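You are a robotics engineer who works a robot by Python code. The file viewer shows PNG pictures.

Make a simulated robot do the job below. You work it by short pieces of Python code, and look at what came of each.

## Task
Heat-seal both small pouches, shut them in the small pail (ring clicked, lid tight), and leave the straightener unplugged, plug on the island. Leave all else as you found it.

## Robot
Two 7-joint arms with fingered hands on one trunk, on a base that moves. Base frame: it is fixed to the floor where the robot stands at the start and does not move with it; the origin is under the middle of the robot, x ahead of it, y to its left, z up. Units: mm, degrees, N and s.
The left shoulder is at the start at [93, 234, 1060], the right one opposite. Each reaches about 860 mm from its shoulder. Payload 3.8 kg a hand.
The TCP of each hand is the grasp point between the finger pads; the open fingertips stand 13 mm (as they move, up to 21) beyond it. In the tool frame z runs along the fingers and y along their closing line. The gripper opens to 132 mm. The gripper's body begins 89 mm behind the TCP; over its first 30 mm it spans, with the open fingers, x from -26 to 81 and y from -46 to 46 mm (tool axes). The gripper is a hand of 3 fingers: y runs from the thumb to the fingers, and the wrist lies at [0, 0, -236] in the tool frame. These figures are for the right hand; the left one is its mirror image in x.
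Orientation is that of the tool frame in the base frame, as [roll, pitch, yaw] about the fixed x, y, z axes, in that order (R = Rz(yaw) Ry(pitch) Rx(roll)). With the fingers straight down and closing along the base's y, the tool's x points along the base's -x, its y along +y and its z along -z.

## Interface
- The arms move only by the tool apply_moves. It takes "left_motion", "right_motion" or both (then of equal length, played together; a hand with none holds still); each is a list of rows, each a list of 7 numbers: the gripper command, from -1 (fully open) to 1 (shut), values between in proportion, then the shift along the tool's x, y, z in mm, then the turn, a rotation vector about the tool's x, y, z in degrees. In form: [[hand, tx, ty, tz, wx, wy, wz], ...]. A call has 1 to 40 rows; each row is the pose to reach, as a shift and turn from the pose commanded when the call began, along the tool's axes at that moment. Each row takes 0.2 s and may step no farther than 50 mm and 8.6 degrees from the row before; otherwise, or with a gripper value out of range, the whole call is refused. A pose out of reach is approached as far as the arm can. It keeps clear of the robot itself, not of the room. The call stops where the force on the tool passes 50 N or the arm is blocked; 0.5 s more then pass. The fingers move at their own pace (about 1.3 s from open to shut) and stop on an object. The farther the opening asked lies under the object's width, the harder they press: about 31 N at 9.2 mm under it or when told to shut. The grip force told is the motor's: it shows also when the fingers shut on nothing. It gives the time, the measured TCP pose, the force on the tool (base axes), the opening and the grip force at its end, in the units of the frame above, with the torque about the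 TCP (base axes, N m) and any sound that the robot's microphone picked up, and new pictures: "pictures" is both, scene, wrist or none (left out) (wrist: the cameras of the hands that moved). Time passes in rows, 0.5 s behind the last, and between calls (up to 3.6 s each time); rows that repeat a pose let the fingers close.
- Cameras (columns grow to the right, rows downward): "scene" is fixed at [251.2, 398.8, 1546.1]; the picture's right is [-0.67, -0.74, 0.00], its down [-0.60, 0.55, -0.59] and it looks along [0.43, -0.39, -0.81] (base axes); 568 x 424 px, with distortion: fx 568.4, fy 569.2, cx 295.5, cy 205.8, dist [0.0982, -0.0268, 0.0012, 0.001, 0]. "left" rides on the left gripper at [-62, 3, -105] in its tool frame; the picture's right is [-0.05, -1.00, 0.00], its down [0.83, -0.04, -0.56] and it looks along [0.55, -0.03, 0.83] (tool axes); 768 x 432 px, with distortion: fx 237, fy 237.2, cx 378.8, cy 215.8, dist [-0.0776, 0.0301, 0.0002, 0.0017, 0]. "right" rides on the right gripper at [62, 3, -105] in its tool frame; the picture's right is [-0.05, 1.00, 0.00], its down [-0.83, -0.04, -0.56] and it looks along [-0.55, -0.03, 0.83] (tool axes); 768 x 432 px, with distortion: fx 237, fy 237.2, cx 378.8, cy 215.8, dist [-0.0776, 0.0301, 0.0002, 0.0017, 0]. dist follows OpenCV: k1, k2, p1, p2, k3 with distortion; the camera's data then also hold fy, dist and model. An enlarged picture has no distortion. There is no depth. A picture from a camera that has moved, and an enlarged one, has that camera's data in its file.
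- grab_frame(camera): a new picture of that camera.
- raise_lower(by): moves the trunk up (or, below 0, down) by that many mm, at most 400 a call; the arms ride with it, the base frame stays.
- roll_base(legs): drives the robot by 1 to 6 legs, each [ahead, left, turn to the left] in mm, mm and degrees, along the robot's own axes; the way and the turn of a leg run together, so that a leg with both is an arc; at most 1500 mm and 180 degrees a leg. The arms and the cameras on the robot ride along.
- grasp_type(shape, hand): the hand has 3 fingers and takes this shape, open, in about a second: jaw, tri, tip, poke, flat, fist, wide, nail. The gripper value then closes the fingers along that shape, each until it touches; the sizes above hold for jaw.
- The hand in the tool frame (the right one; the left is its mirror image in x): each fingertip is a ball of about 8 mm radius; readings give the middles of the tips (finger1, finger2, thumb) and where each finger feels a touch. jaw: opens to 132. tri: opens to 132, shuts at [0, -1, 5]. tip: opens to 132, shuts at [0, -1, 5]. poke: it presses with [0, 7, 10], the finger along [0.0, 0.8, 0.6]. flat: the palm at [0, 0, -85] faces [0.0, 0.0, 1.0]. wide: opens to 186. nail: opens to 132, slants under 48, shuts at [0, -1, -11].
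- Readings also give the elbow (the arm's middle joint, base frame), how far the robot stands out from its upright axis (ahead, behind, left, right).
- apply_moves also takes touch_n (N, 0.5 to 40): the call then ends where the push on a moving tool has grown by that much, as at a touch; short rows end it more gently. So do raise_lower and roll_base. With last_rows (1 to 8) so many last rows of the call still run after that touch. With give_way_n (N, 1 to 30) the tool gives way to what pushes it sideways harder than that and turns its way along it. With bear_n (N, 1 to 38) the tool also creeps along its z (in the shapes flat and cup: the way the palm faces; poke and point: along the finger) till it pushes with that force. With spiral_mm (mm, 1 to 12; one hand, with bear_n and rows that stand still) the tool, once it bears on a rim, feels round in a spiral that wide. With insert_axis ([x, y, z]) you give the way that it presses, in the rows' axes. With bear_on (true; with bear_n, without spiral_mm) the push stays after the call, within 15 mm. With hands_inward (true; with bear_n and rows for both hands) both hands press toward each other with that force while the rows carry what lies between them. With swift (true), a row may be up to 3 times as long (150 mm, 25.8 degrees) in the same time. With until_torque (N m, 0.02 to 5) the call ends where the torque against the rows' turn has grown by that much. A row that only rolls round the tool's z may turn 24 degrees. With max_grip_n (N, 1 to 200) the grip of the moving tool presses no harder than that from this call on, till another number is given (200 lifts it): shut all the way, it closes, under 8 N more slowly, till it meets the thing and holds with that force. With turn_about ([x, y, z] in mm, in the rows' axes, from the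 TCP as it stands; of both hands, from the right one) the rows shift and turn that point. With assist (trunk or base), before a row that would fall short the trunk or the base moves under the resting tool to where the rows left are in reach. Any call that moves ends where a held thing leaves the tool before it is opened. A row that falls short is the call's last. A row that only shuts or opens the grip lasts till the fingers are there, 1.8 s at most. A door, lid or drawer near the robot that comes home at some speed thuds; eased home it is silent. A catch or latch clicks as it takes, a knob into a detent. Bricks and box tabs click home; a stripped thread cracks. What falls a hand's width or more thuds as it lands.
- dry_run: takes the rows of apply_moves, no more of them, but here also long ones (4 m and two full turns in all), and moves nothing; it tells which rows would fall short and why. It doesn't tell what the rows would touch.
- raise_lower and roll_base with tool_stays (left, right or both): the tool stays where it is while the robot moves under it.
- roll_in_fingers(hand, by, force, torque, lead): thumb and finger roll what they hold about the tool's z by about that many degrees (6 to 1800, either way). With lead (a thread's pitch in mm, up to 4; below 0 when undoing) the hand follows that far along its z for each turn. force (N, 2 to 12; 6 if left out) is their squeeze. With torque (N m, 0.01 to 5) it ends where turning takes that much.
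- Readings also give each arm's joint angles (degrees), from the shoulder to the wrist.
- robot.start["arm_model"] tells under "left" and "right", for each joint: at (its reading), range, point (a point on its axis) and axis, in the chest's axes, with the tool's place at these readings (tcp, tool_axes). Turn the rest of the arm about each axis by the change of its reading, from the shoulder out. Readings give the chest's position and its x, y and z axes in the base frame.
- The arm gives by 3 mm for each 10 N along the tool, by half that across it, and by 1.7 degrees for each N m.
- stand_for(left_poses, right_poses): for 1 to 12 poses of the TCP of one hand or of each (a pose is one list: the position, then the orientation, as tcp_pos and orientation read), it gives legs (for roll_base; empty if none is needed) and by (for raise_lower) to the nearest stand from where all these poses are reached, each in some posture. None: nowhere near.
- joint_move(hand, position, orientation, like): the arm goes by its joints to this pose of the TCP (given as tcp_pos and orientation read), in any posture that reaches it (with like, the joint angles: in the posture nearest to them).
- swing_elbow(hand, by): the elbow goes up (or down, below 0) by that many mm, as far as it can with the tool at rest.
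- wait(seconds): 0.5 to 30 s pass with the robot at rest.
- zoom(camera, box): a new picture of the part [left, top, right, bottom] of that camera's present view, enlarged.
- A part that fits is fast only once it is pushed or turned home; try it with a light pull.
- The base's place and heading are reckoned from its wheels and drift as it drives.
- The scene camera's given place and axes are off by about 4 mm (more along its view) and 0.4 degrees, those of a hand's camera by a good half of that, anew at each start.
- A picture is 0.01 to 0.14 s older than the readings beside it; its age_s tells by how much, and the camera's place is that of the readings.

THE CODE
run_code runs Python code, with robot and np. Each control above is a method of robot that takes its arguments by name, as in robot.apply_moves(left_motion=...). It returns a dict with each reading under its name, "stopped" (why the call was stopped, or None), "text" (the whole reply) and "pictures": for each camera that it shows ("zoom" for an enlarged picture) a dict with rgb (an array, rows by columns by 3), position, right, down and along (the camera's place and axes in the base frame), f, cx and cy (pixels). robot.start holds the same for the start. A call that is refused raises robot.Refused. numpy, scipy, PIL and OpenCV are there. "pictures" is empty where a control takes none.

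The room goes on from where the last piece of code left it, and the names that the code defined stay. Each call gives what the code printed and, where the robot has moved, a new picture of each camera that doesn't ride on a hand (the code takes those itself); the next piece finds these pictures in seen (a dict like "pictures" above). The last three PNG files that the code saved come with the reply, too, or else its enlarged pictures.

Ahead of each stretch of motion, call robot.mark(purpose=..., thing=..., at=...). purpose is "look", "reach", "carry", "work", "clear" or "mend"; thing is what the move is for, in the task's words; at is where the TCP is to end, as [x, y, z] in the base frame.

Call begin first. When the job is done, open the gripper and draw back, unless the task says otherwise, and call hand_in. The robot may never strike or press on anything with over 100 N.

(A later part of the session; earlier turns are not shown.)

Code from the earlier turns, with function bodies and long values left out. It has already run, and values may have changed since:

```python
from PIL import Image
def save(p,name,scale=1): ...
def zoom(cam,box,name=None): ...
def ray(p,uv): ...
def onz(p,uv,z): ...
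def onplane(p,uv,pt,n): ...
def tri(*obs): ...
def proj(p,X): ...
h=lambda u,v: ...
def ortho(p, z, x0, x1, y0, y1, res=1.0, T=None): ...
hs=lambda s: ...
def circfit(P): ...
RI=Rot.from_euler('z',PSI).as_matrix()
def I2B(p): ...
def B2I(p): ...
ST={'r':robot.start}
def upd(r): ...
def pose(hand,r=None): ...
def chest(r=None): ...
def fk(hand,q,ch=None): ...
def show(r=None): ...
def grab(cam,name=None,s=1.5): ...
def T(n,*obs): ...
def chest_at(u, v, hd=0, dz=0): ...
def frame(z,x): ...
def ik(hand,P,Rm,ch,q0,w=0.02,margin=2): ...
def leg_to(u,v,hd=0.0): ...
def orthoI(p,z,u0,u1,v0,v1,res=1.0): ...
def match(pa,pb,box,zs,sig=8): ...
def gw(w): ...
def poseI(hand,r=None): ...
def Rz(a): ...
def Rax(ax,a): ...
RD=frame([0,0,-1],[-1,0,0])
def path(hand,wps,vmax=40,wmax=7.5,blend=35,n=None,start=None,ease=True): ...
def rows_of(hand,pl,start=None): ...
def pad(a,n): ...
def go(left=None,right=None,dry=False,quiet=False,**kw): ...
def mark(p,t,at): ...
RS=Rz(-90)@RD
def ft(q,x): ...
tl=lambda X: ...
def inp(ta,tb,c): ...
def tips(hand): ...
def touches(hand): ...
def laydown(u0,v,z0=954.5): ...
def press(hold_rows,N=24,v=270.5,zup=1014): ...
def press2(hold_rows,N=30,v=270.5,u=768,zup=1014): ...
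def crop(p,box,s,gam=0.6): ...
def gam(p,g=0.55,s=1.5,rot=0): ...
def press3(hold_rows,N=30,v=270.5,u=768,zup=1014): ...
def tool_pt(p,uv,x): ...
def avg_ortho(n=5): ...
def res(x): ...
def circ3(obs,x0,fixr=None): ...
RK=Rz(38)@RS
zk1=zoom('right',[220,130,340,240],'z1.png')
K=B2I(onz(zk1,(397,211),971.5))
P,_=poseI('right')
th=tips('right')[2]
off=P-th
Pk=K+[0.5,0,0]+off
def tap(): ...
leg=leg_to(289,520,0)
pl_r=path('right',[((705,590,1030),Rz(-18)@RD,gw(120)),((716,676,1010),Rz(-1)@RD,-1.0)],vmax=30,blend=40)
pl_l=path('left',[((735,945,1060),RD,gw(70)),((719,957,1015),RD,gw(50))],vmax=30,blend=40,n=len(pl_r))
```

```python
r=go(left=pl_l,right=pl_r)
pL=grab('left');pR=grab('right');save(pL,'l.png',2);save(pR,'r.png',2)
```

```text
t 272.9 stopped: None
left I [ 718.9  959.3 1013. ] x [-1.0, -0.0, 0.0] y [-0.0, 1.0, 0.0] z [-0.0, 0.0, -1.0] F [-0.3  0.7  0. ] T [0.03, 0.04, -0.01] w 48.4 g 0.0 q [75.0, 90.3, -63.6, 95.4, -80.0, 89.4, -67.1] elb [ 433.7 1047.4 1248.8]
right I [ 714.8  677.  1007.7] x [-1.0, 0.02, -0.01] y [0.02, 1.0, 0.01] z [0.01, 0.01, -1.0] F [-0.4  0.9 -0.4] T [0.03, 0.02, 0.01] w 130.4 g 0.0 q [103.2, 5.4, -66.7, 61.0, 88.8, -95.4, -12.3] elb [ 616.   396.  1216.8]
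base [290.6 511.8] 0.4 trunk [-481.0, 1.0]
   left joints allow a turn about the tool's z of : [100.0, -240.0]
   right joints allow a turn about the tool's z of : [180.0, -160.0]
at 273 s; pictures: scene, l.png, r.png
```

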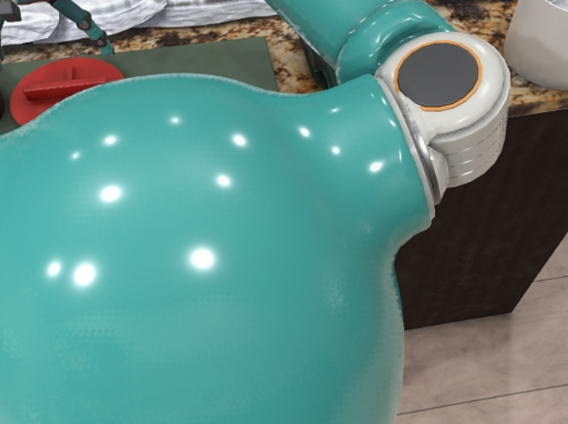

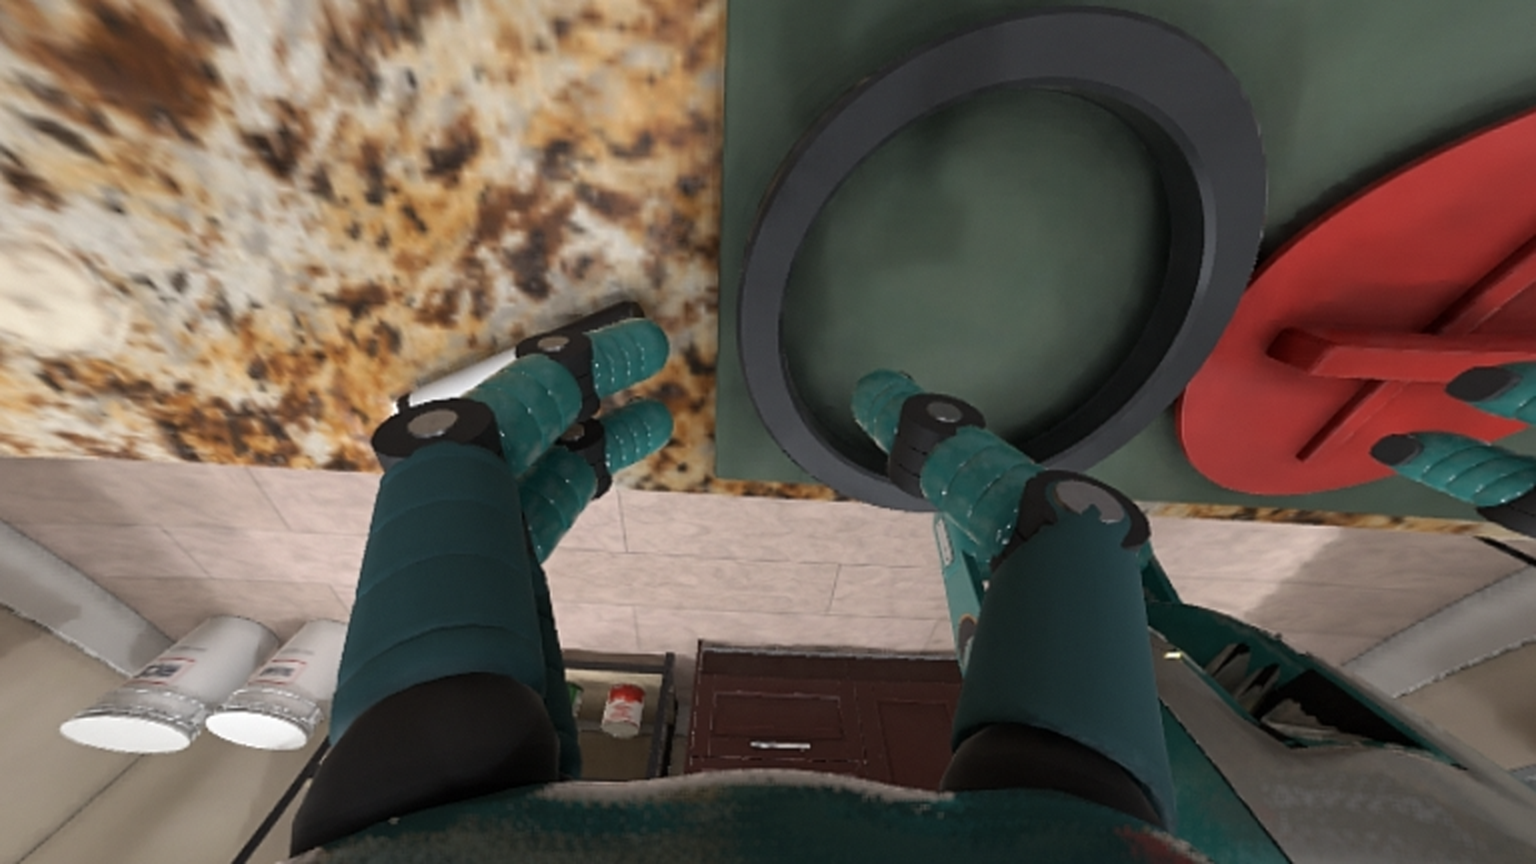

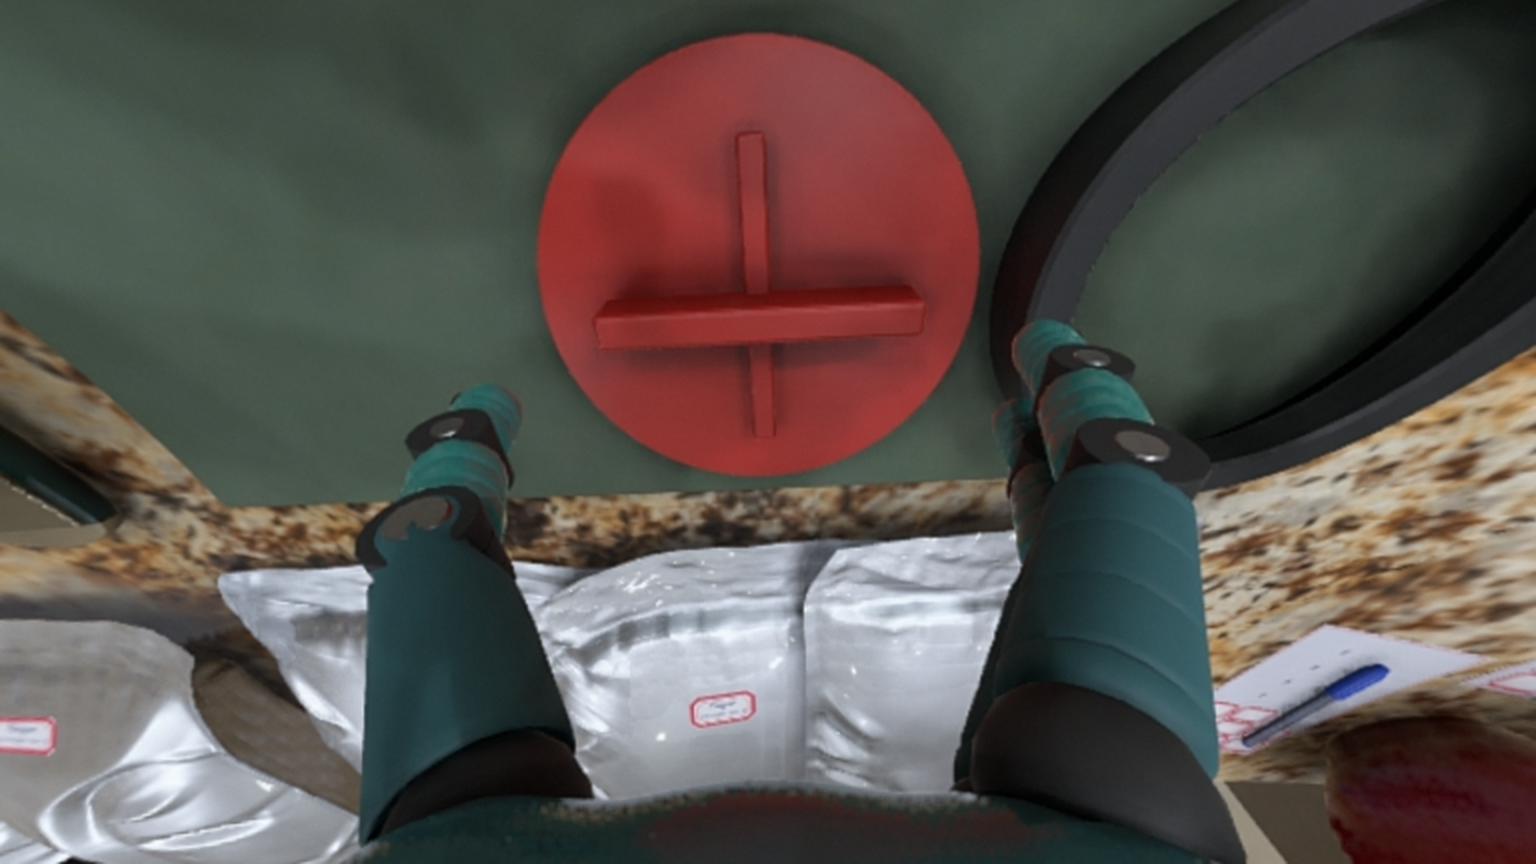

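```python
from scipy.ndimage import map_coordinates,gaussian_filter1d
def edgefit(p,c,r,z,win=4,sign=0,chan=None,angs=None,thr=3,tol=0.8,iters=2):
    a=np.array(p['rgb']).astype(float);g=a.mean(2) if chan is None else a@np.array(chan,float)
    c=np.array(c,float)
    for it in range(iters):
        pts=[]
        for t in np.radians(np.arange(0,360,4) if angs is None else angs):
            rs=np.arange(r-win,r+win,0.1);Q=np.c_[c[0]+rs*np.cos(t),c[1]+rs*np.sin(t),np.full(len(rs),z)]
            uv=proj(p,Q@RI.T)
            if uv.min()<2 or uv[:,0].max()>g.shape[1]-3 or uv[:,1].max()>g.shape[0]-3: continue
            d=gaussian_filter1d(map_coordinates(g,[uv[:,1],uv[:,0]],order=1),3,order=1)*10
            d=np.abs(d) if sign==0 else d*sign
            i=np.argmax(d)
            if d[i]>thr and 2<i<len(rs)-3: pts.append(Q[i])
        pts=np.array(pts);keep=np.ones(len(pts),bool)
        for k in range(6):
            cc,rr,_=circfit(pts[keep]);e=np.linalg.norm(pts[:,:2]-cc,axis=1)-rr;keep=np.abs(e)<max(tol,2*np.median(np.abs(e[keep])))
        c,r=cc,rr;win=max(2,win*0.6)
    return np.round(c,1),round(r,1),int(keep.sum()),round(float(np.std(e[keep])),2)
zl_=zoom('right',[255,5,505,250]);zr_=zoom('left',[360,0,645,265])
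for zz in (931,933,935): print('lid',zz,edgefit(zl_,(716,676),85,zz,win=7,sign=-1,chan=(1,-1,0)))
print([np.round(B2I(onz(pR,h(*uv),952.6)),1) for uv in [(596,319),(600,348),(924,302),(922,332)]])
print([np.round(B2I(onz(pR,h(*uv),938)),1) for uv in [(738,133),(763,132),(755,436),(774,436)]])
for zz in (947.5,949.5,951.5):
    print('ring in',zz,circfit([B2I(onz(pL,h(*uv),zz)) for uv in [(1040,80),(960,93),(880,140),(815,215),(782,300),(790,385),(835,450),(1110,92),(1175,130),(1212,200),(1205,290),(1160,365),(1100,420)]])[:2],
      'out',circfit([B2I(onz(pL,h(*uv),zz)) for uv in [(1085,9),(990,22),(890,70),(810,145),(760,230),(740,320),(760,410),(815,475),(890,508),(1160,22),(1230,75),(1265,160),(1257,260),(1210,355),(1140,432)]])[:2])
save(zr_,'z1.png',2)
```

```text
lid 931 (array([714.8, 678.2]), np.float64(85.4), 90, 0.08)
lid 933 (array([714.1, 678.2]), np.float64(84.5), 90, 0.08)
lid 935 (array([713.4, 678.3]), np.float64(83.5), 90, 0.08)
[array([707.5, 621.2, 952.6]), array([718.5, 619.9, 952.6]), array([709.6, 735.9, 952.6]), array([720.7, 736.5, 952.6])]
[array([655.2, 675.8, 938. ]), array([655.5, 683.7, 938. ]), array([771.5, 672.7, 938. ]), array([772.1, 681.2, 938. ])]
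ring in 947.5 (array([719.7, 871.1]), np.float64(78.30966103557428)) out (array([718.2, 869.7]), np.float64(94.73329771115436))
ring in 949.5 (array([720.4, 872.1]), np.float64(77.38837090574319)) out (array([718.9, 870.7]), np.float64(93.61878832631972))
ring in 951.5 (array([721.1, 873.2]), np.float64(76.4670807759207)) out (array([719.6, 871.8]), np.float64(92.50427894148395))
at 273 s; pictures: z1.png
```

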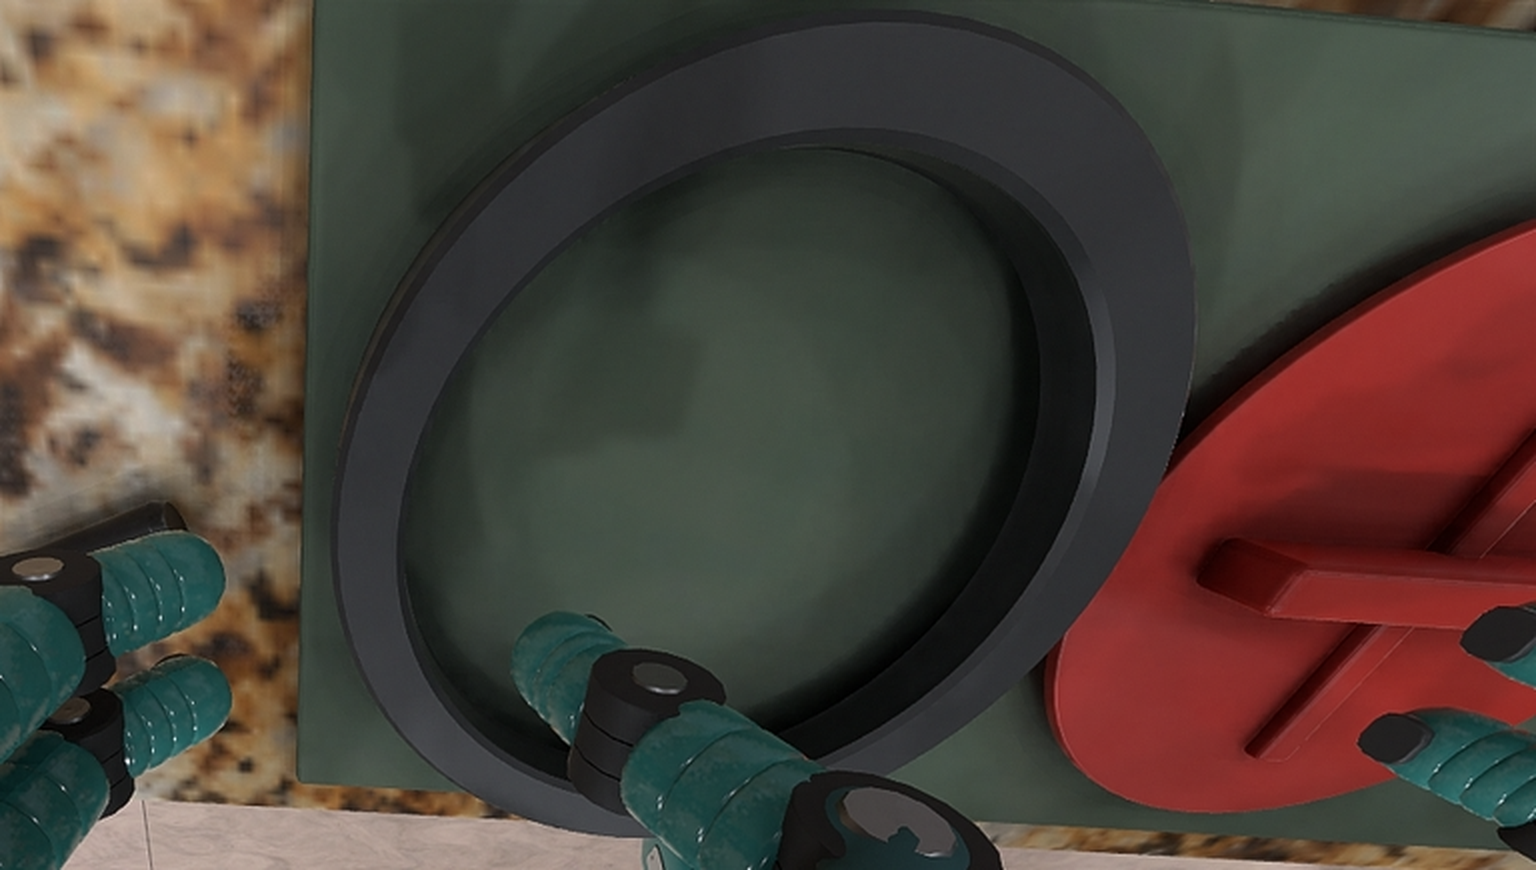

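```python
mark('reach','ring and lid',[719.5,956.5,945])
RLid=Rz(-1.05)@RD
GL=np.array([719.5,956.5,945.]);GR=np.array([714.1,677.7,948.])
pl_l=path('left',[(GL+[0,0,25],RD,gw(44)),(GL,RD,gw(40))],n=7,vmax=14)
pl_r=path('right',[(GR+[0,0,25],RLid,-1.0),(GR,RLid,-1.0)],n=7,vmax=14)
pl_l+=[(GL,RD,gw(28)),(GL,RD,gw(16)),(GL,RD,1.0)]
pl_r+=[(GR,RLid,gw(122)),(GR,RLid,gw(112)),(GR,RLid,gw(95))]
r=go(left=pl_l,right=pl_r,max_grip_n=200)
print(touches('left'),touches('right'),r['left_fingertips'],r['right_fingertips'])
pL=grab('left');pR=grab('right');save(pL,'l.png',1.5);save(pR,'r.png',1.5)
```

```text
t 277.5 stopped: None
left I [720.3 955.4 945. ] x [-1.0, -0.0, 0.0] y [-0.0, 1.0, 0.0] z [-0.0, 0.0, -1.0] F [-0.7  0.8 -0.7] T [0.07, 0.01, 0.01] w 15.9 g 30.8 q [70.6, 88.4, -68.5, 96.7, -83.2, 80.1, -65.8] elb [ 437.8 1048.6 1229.8]
right I [714.2 677.1 948.8] x [-1.0, 0.02, 0.0] y [0.02, 1.0, -0.0] z [-0.0, -0.0, -1.0] F [ 0.6  0.1 -0.3] T [0.02, -0.05, 0.0] w 107.5 g 31.5 q [98.7, 3.9, -71.0, 60.9, 86.6, -90.7, -12.3] elb [ 614.6  397.6 1181.8]
base [290.6 511.8] 0.4 trunk [-481.0, 1.0]
   left_mean force : [-0.09, 0.03, 0.1]
   left_touch : [[-9.8, 9.2, 3.9], [10.8, 9.1, 4.1], [0.5, -5.8, 2.0]]
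   right_mean force : [0.0, -0.18, 0.1]
   right_touch : [[7.6, 65.3, 3.0], [-6.7, 55.8, 8.2], [-1.1, -55.0, 2.0]]
   left joints allow a turn about the tool's z of : [100.0, -240.0]
   right joints allow a turn about the tool's z of : [180.0, -160.0]
[[730.1, 964.6, 941.1], [709.5, 964.5, 940.9], [719.8, 949.6, 943.0]] [[707.9, 742.5, 945.7], [722.0, 732.7, 940.5], [714.2, 622.1, 946.9]] [[-11.9, 14.4, 4.3], [11.9, 13.6, 3.9], [0.1, -12.2, 0.7]] [[12.0, 67.1, 4.8], [-12.3, 55.0, 7.0], [0.8, -61.3, 5.5]]
at 278 s; pictures: scene, l.png, r.png
```

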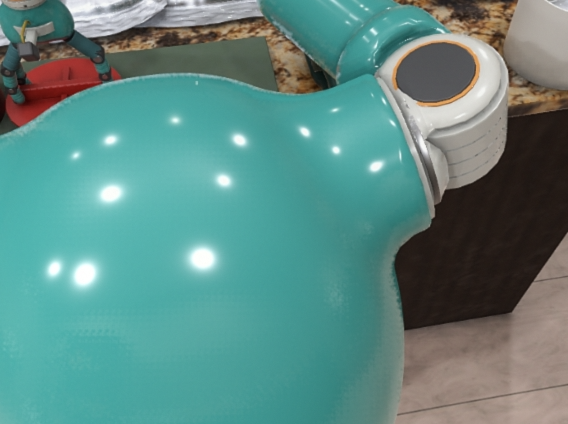

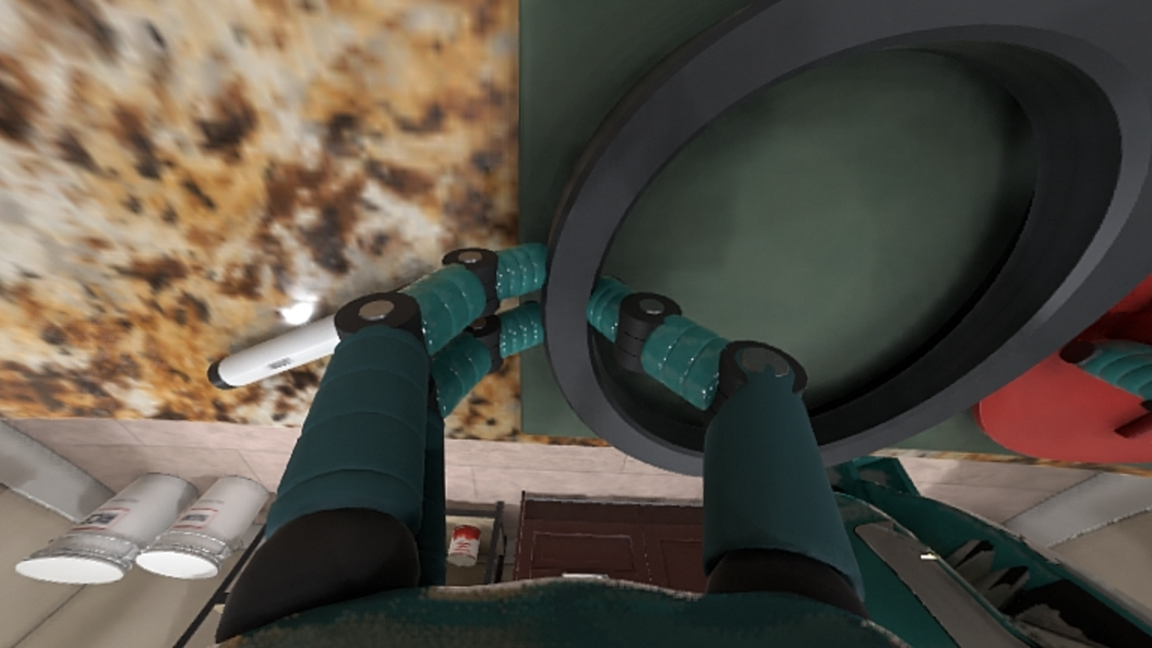

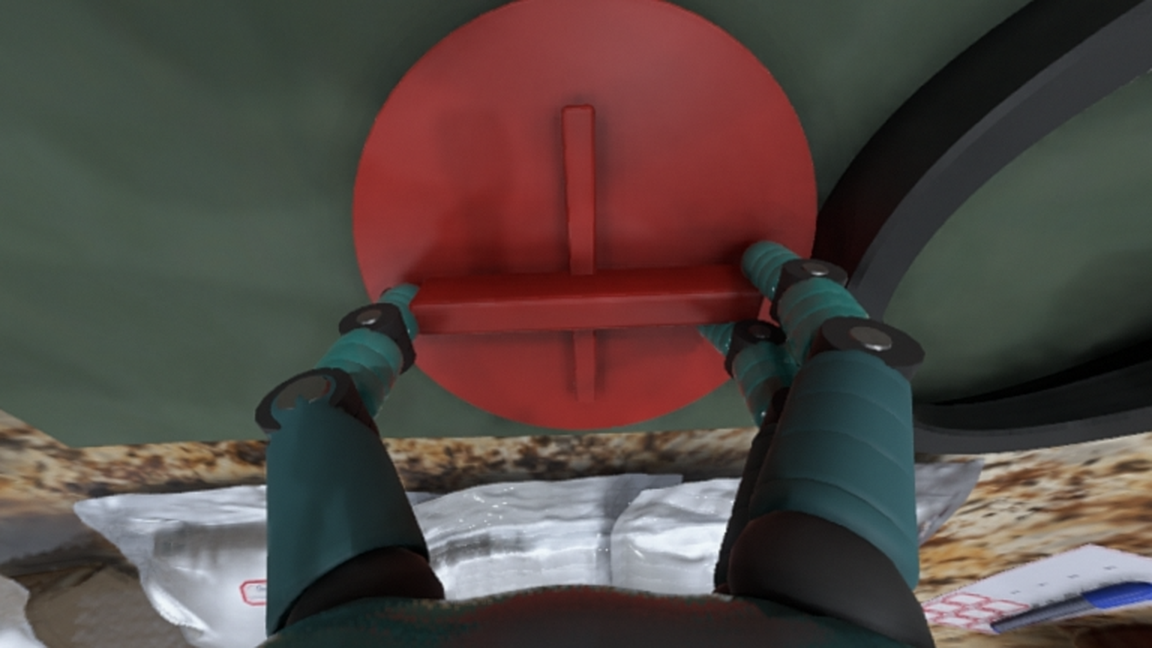

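```python
def in_tool(hand,Pi):
    P,Rm=poseI(hand);return Rm.T@(np.array(Pi,float)-P)
zl0=zoom('right',[225,0,555,295]);zr0=zoom('left',[350,0,768,325])
f=edgefit(zl0,(714,681),84.5,933,win=7,sign=-1,chan=(1,-1,0));print(f,in_tool('right',[*f[0],933]))
LID0=in_tool('right',[*f[0],933]);RING0=in_tool('left',[719.5,871.3,949.5]);print(RING0)
mark('carry','ring and lid, to the small pail',[666,-24,1110])
Pl,_=poseI('left');Pr,_=poseI('right')
r=go(left=[(Pl+[0,0,d],RD,1.0) for d in (3,10,22,36)],right=[(Pr+[0,0,d],RLid,gw(95)) for d in (3,10,22,36)])
zl1=zoom('right',[225,0,555,295]);zr1=zoom('left',[350,0,768,325])
Image.fromarray(np.vstack([np.hstack([zl0['rgb'],zl1['rgb']]),np.hstack([zr0['rgb'],zr1['rgb']])]).astype(np.uint8)).save('z1.png')
```

```text
(array([713.2, 683.5]), np.float64(85.0), 67, 0.27) [ 1.1  6.4 15.8]
[  0.9 -84.1  -4.6]
t 278.8 stopped: None
left I [717.5 955.4 981.1] x [-1.0, 0.0, -0.01] y [0.0, 1.0, -0.01] z [0.01, -0.01, -1.0] F [ 1.1 -0.3 -1.2] T [0.06, 0.0, 0.0] w 15.9 g 31.4 q [73.1, 90.2, -66.3, 96.9, -81.0, 84.1, -66.5] elb [ 433.2 1050.7 1241.8]
right I [716.7 676.3 985.3] x [-1.0, 0.02, 0.01] y [0.02, 1.0, -0.0] z [-0.01, -0.0, -1.0] F [-0.3  0.7 -1.3] T [0.02, 0.03, -0.01] w 106.7 g 31.0 q [101.6, 4.7, -68.3, 60.6, 88.3, -93.9, -12.5] elb [ 618.   393.4 1201.2]
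base [290.6 511.8] 0.4 trunk [-481.0, 1.0]
   left_touch : [[-10.2, 9.3, 4.5], [11.4, 9.3, 3.5], [0.0, -5.9, 2.6]]
   right_touch : [[7.1, 64.3, 2.7], [-6.5, 54.7, 6.4], [0.0, -54.8, 2.5]]
   left joints allow a turn about the tool's z of : [100.0, -240.0]
   right joints allow a turn about the tool's z of : [180.0, -160.0]
at 279 s; pictures: scene, z1.png
```

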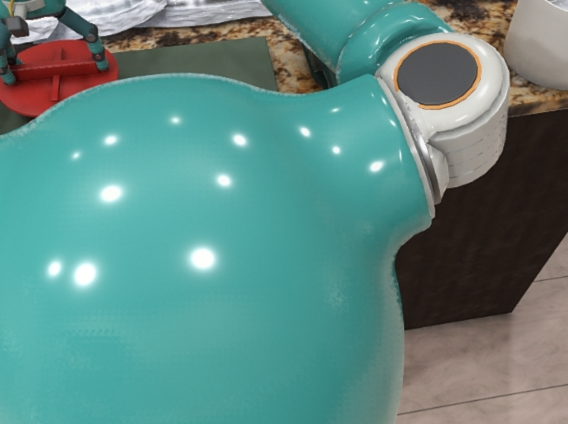

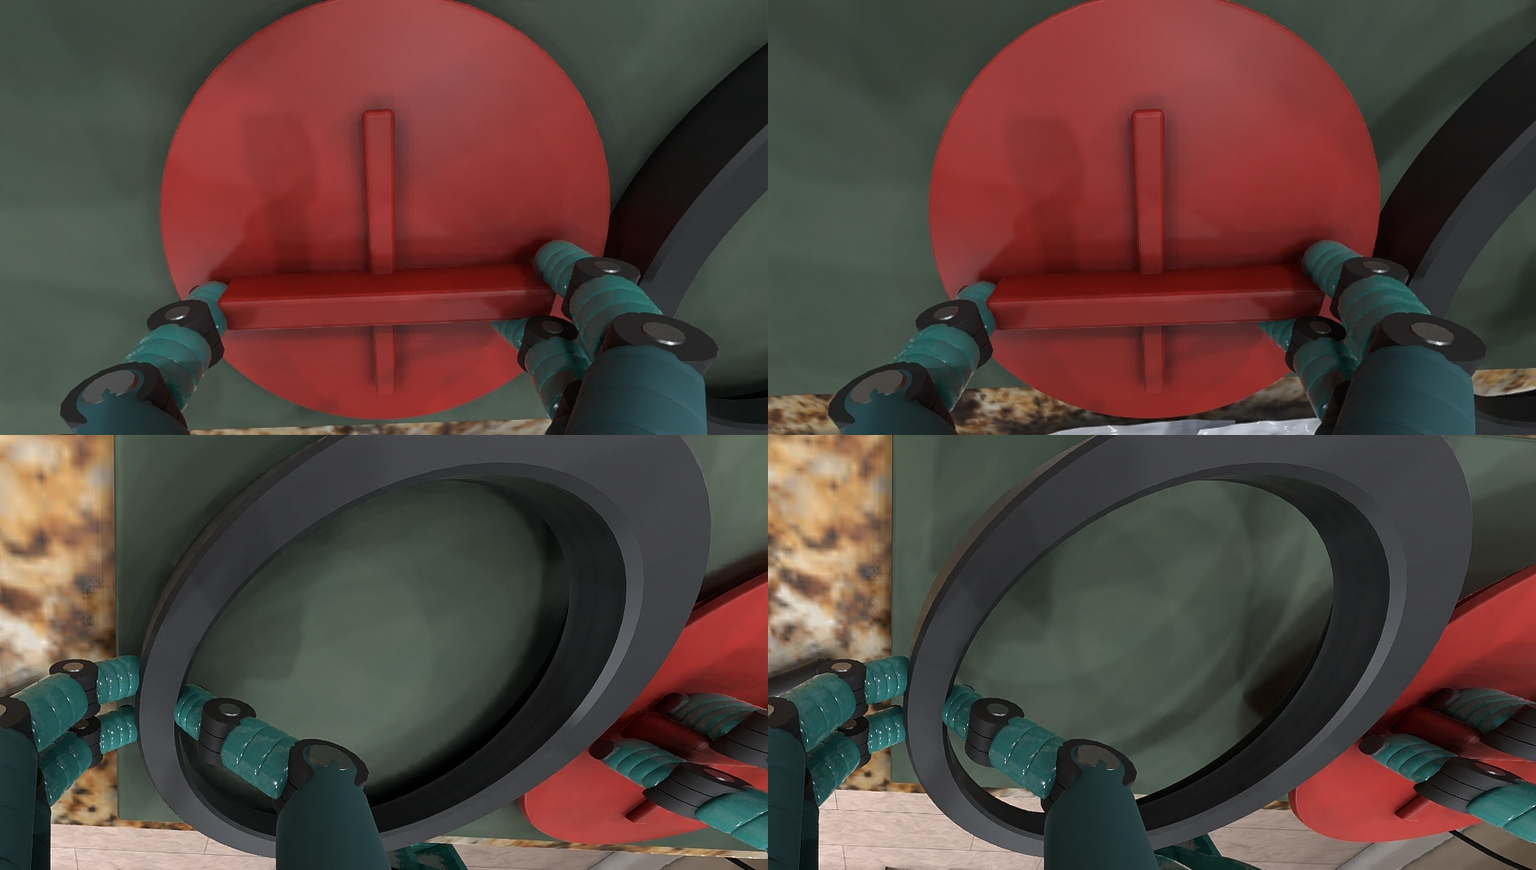

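```python
RW=Rz(104)@RD
pl_r=path('right',[((712,655,1085),Rz(5)@RD,None),((695,430,1145),Rz(55)@RD,None),((680,212,1150),RW,None)],vmax=40,blend=60)
pl_l=path('left',[((716,940,1075),RD,None),((700,760,1122),RD,None),((680,560,1125),RD,None)],vmax=40,blend=60,n=len(pl_r))
print(len(pl_r));r=go(left=pl_l,right=pl_r,dry=True)
if 'every row is in reach' in r['text']:
    r=go(left=pl_l,right=pl_r)
```

```text
18
18 rows; DRY: every row is in reach
left fingertips at the last pose, as now bent (base frame): [[890.0, 134.0, 1123.0], [869.0, 146.0, 1123.0], [866.0, 118.0, 1125.0]]
right fingertips at the last pose, as now bent (base frame): [[623.0, -160.0, 1144.0], [643.0, -141.0, 1142.0], [749.0, -185.0, 1145.0]]
t 282.8 stopped: stopped in row 18 (right hand): the held thing left the tool; the commanded pose is now the measured one
left I [ 683.9  586.4 1127.3] x [-1.0, -0.0, 0.0] y [-0.0, 1.0, -0.01] z [-0.0, -0.01, -1.0] F [-0.4  0.2 -1. ] T [0.03, 0.02, 0.02] w 15.8 g 31.0 q [105.6, 48.3, -63.5, 101.5, -71.4, 101.4, -11.1] elb [ 599.5  860.5 1296.5]
right I [ 680.1  240.5 1150.7] x [0.15, -0.99, 0.0] y [-0.99, -0.15, -0.01] z [0.01, -0.0, -1.0] F [ 0.1  0.2 -1. ] T [-0.0, -0.01, 0.02] w 95.9 g 0.1 q [94.9, 80.9, -56.1, 108.8, 111.4, -106.7, -133.8] elb [ 496.1   23.6 1286.4]
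base [290.8 512. ] 0.4 trunk [-481.0, 0.0]
   left_touch : [[-10.2, 8.9, 3.9], [11.6, 8.6, 4.3], [-0.9, -5.6, 1.4]]
   right_touch : [[7.1, 60.1, 3.2], [-7.0, 57.7, 3.8], None]
   left joints allow a turn about the tool's z of : [160.0, -190.0]
   right joints allow a turn about the tool's z of : [310.0, -40.0]
   stopped in row 18 (right hand) : the held thing left the tool; the commanded pose is now the measured one
at 283 s; pictures: scene
```

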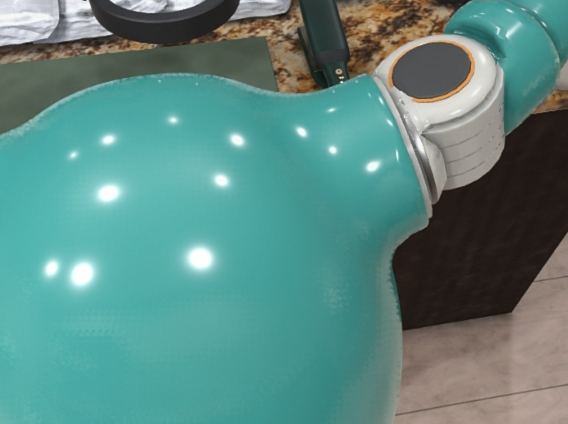

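```python
pR=grab('right','r.png',1.5);pL=grab('left','l.png',1.5)
print(ST['r']['right_fingertips'])
zl2=zoom('right',[225,0,555,295],'z1.png')
```

```text
[[12.5, 59.3, 5.1], [-11.4, 51.2, 6.4], [-0.3, -56.9, 4.4]]
at 283 s; pictures: r.png, l.png, z1.png
```

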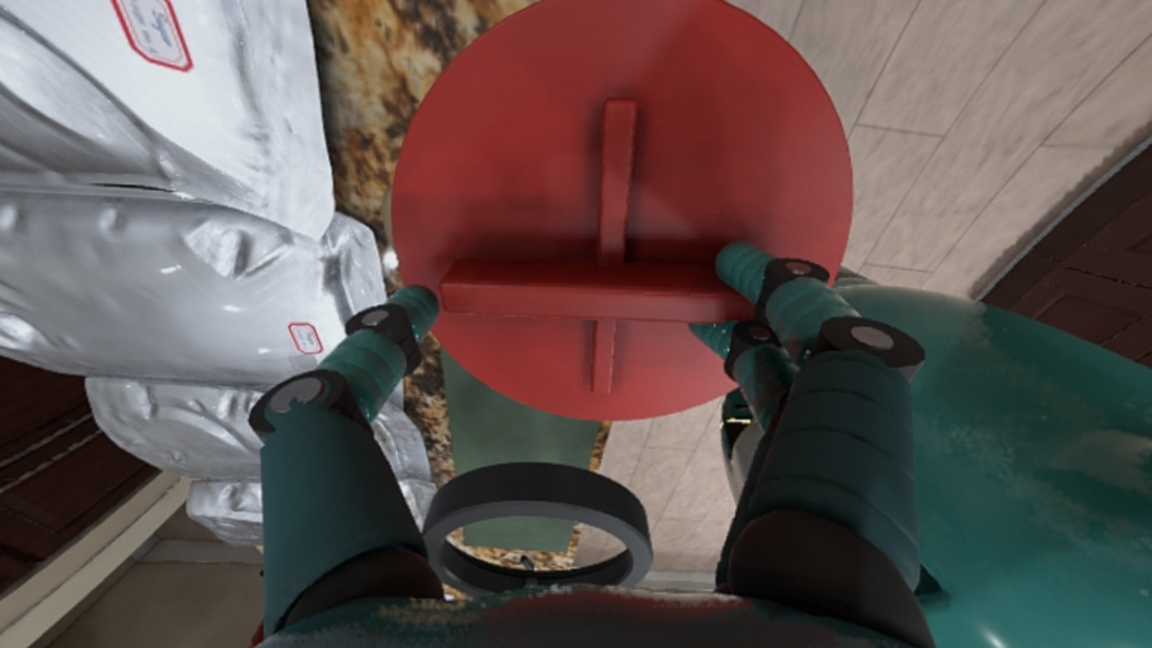

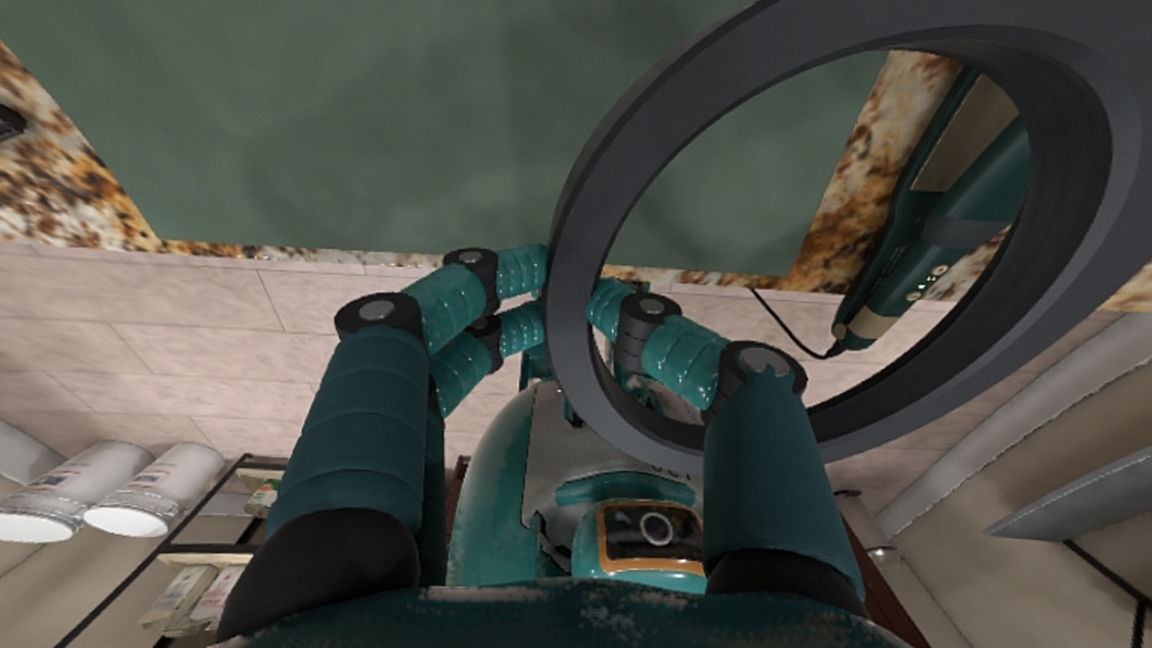

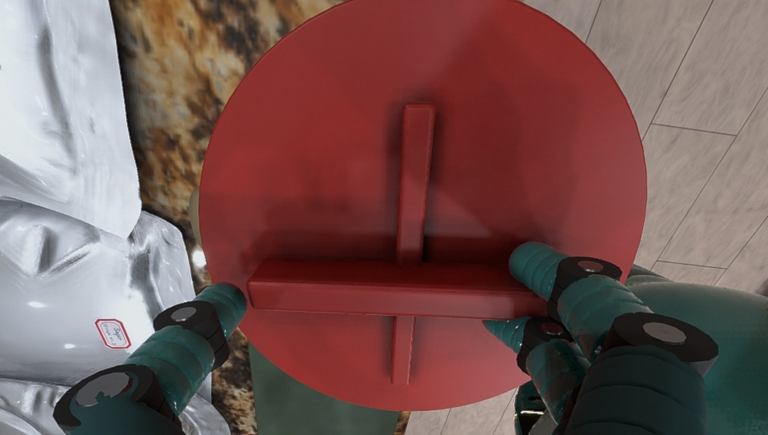

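```python
mark('mend','lid, thumb back on its handle',poseI('right')[0])
Pr,Rr=poseI('right')
r=go(right=[(Pr,Rr,gw(84))]*3,max_grip_n=12)
print(r['right_fingertips'])
zl3=zoom('right',[225,0,555,295],'z1.png')
```

```text
t 285.4 stopped: None
left I [ 684.1  583.4 1126.7] x [-1.0, -0.0, 0.0] y [-0.0, 1.0, -0.0] z [-0.0, -0.0, -1.0] F [ 0.   0.4 -0.8] T [0.04, 0.01, 0.0] w 15.8 g 31.0 q [105.6, 48.1, -63.5, 101.5, -71.5, 101.4, -11.0] elb [ 599.3  862.6 1294.5]
right I [ 679.2  239.3 1148.4] x [0.15, -0.99, -0.0] y [-0.99, -0.15, -0.01] z [0.01, 0.0, -1.0] F [ 0.2  0.3 -0.5] T [-0.01, -0.02, 0.0] w 89.6 g 11.9 q [94.9, 80.8, -56.1, 109.0, 111.5, -106.6, -133.2] elb [ 496.1   23.6 1286.4]
base [290.6 511.8] 0.4 trunk [-481.0, 0.0]
   left_mean force : [0.07, -0.11, -0.72]
   left_touch : [[-9.6, 8.1, 3.6], [10.3, 9.3, 3.9], [-0.3, -6.4, 1.4]]
   right_mean force : [0.02, 0.16, -0.16]
   right_touch : [[6.1, 56.6, 1.7], [-7.0, 54.7, 4.7], [0.5, -48.0, 1.4]]
   right joints allow a turn about the tool's z of : [310.0, -40.0]
[[11.9, 56.7, 5.2], [-11.8, 49.8, 5.2], [0.0, -54.1, 4.2]]
at 285 s; pictures: scene, z1.png
```

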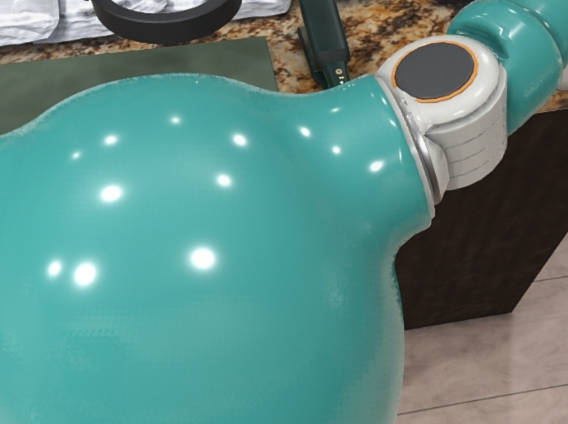

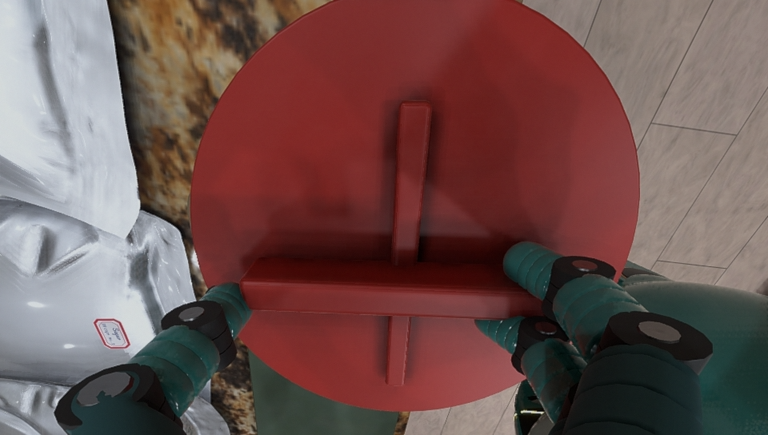

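```python
mark('carry','ring and lid, to the small pail',[684,66,1127])
r=upd(robot.roll_base(legs=[[0,-515,0]]));show()
print(r['right_fingertips'])
pL=grab('left');pR=grab('right');save(pL,'l.png',2);save(pR,'r.png',1.5)
```

```text
t 290.5 stopped: None
left I [ 690.2   76.7 1125.6] x [-1.0, 0.0, 0.0] y [0.0, 1.0, -0.0] z [-0.0, -0.0, -1.0] F [-0.4  0.1 -1.6] T [0.07, 0.01, 0.01] w 15.8 g 31.1 q [105.6, 48.1, -63.5, 101.5, -71.5, 101.4, -11.0] elb [ 608.1  356.9 1295.3]
right I [ 684.5 -266.6 1149.5] x [0.14, -0.99, 0.0] y [-0.99, -0.14, -0.01] z [0.01, 0.0, -1.0] F [-0.   0.8  0.9] T [0.01, 0.02, 0.0] w 89.6 g 12.1 q [94.9, 80.8, -56.0, 108.8, 111.5, -106.7, -133.3] elb [ 497.1 -484.2 1290.6]
base [292.3   9.5] 0.6 trunk [-480.0, 1.0]
   left_touch : [[-10.4, 8.4, 3.8], [11.3, 8.9, 4.5], [0.1, -6.2, 2.5]]
   right_touch : [[7.7, 57.2, 2.0], [-7.6, 53.6, 4.3], [0.5, -48.2, 1.8]]
[[11.9, 56.7, 5.2], [-11.8, 49.8, 5.2], [0.0, -54.1, 4.2]]
at 290 s; pictures: scene, l.png, r.png
```

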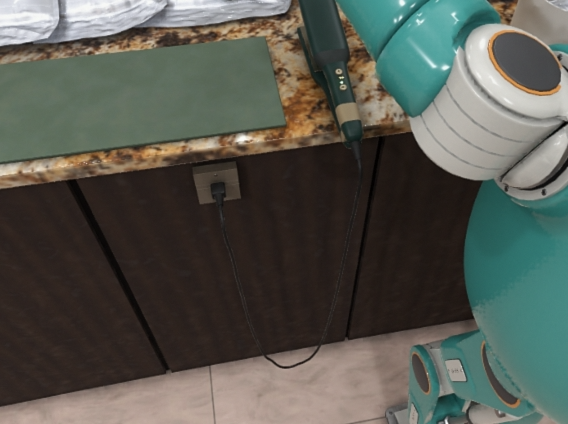

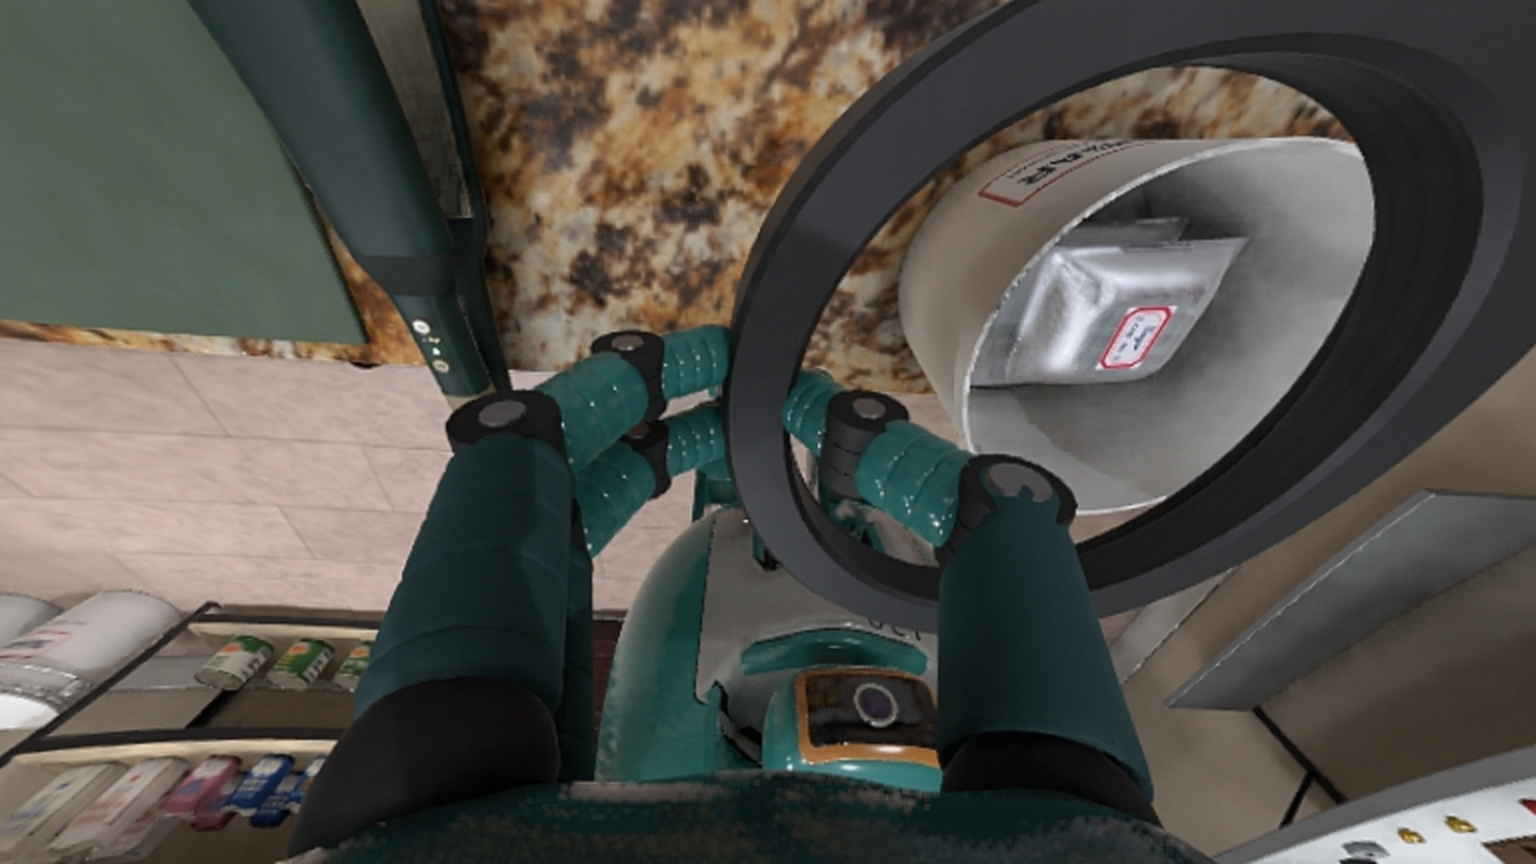

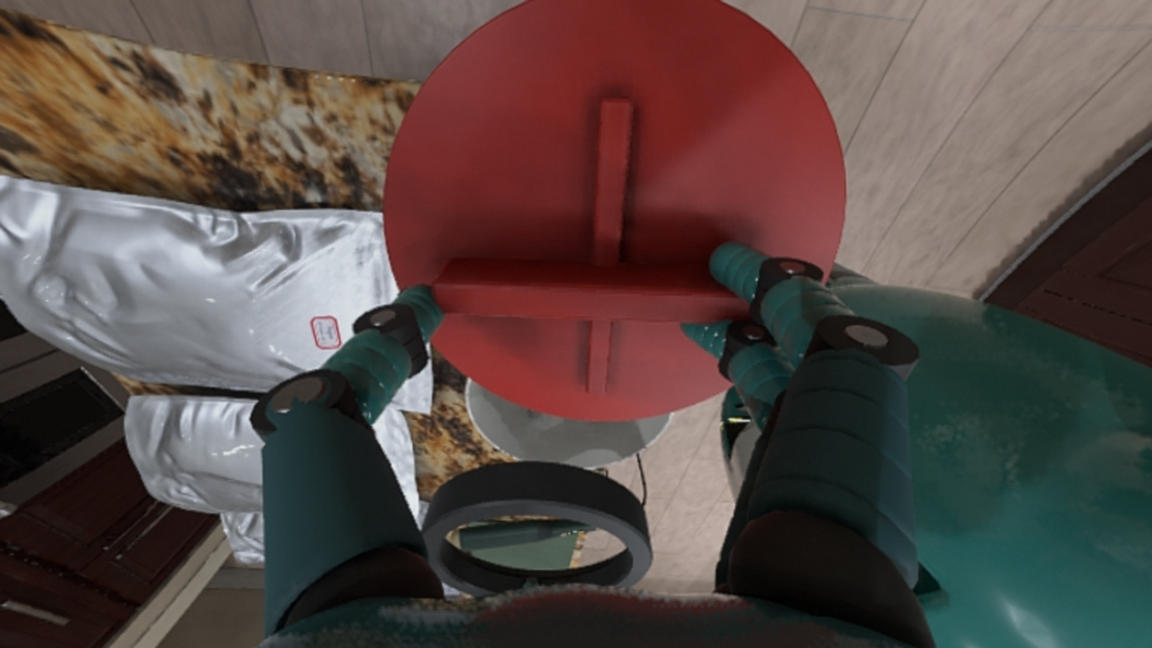

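```python
zr2=zoom('left',[350,0,768,325])
def g2(p,g=0.6): return ((np.array(p['rgb']).astype(float)/255)**g*255).astype(np.uint8)
Image.fromarray(np.vstack([g2(zr0),g2(zr2)])).resize((1536,1740),Image.BICUBIC).save('z1.png')
zpl=zoom('left',[440,55,700,270])
for zz in (1044,1046,1048):
    print(zz,circfit([B2I(onz(pL,h(*uv),zz)) for uv in [(1355,150),(1300,141),(1220,150),(1140,180),(1070,226),(1015,285),(978,350),(967,410),(972,450),(1090,514),(1130,509),(1165,500)]]))
zplug=zoom('scene',[180,150,265,230]);save(zplug,'z2.png',1.5)
Splug=grab('scene')
```

```text
1044 (array([ 668.5, -108.1]), np.float64(88.4999607459835), array([-0.4, -0.2,  0.2,  0.4,  0.4, -0.2, -0.1, -0.6,  0.3, -0. , -0.1,
        0.3]))
1046 (array([ 669.4, -106.1]), np.float64(87.55343710167341), array([-0.4, -0.2,  0.2,  0.4,  0.4, -0.2, -0.1, -0.6,  0.2, -0. , -0.1,
        0.3]))
1048 (array([ 670.3, -104.1]), np.float64(86.60691345736693), array([-0.4, -0.2,  0.2,  0.4,  0.4, -0.2, -0.1, -0.6,  0.2, -0. , -0.1,
        0.3]))
at 290 s; pictures: z1.png, z2.png
```

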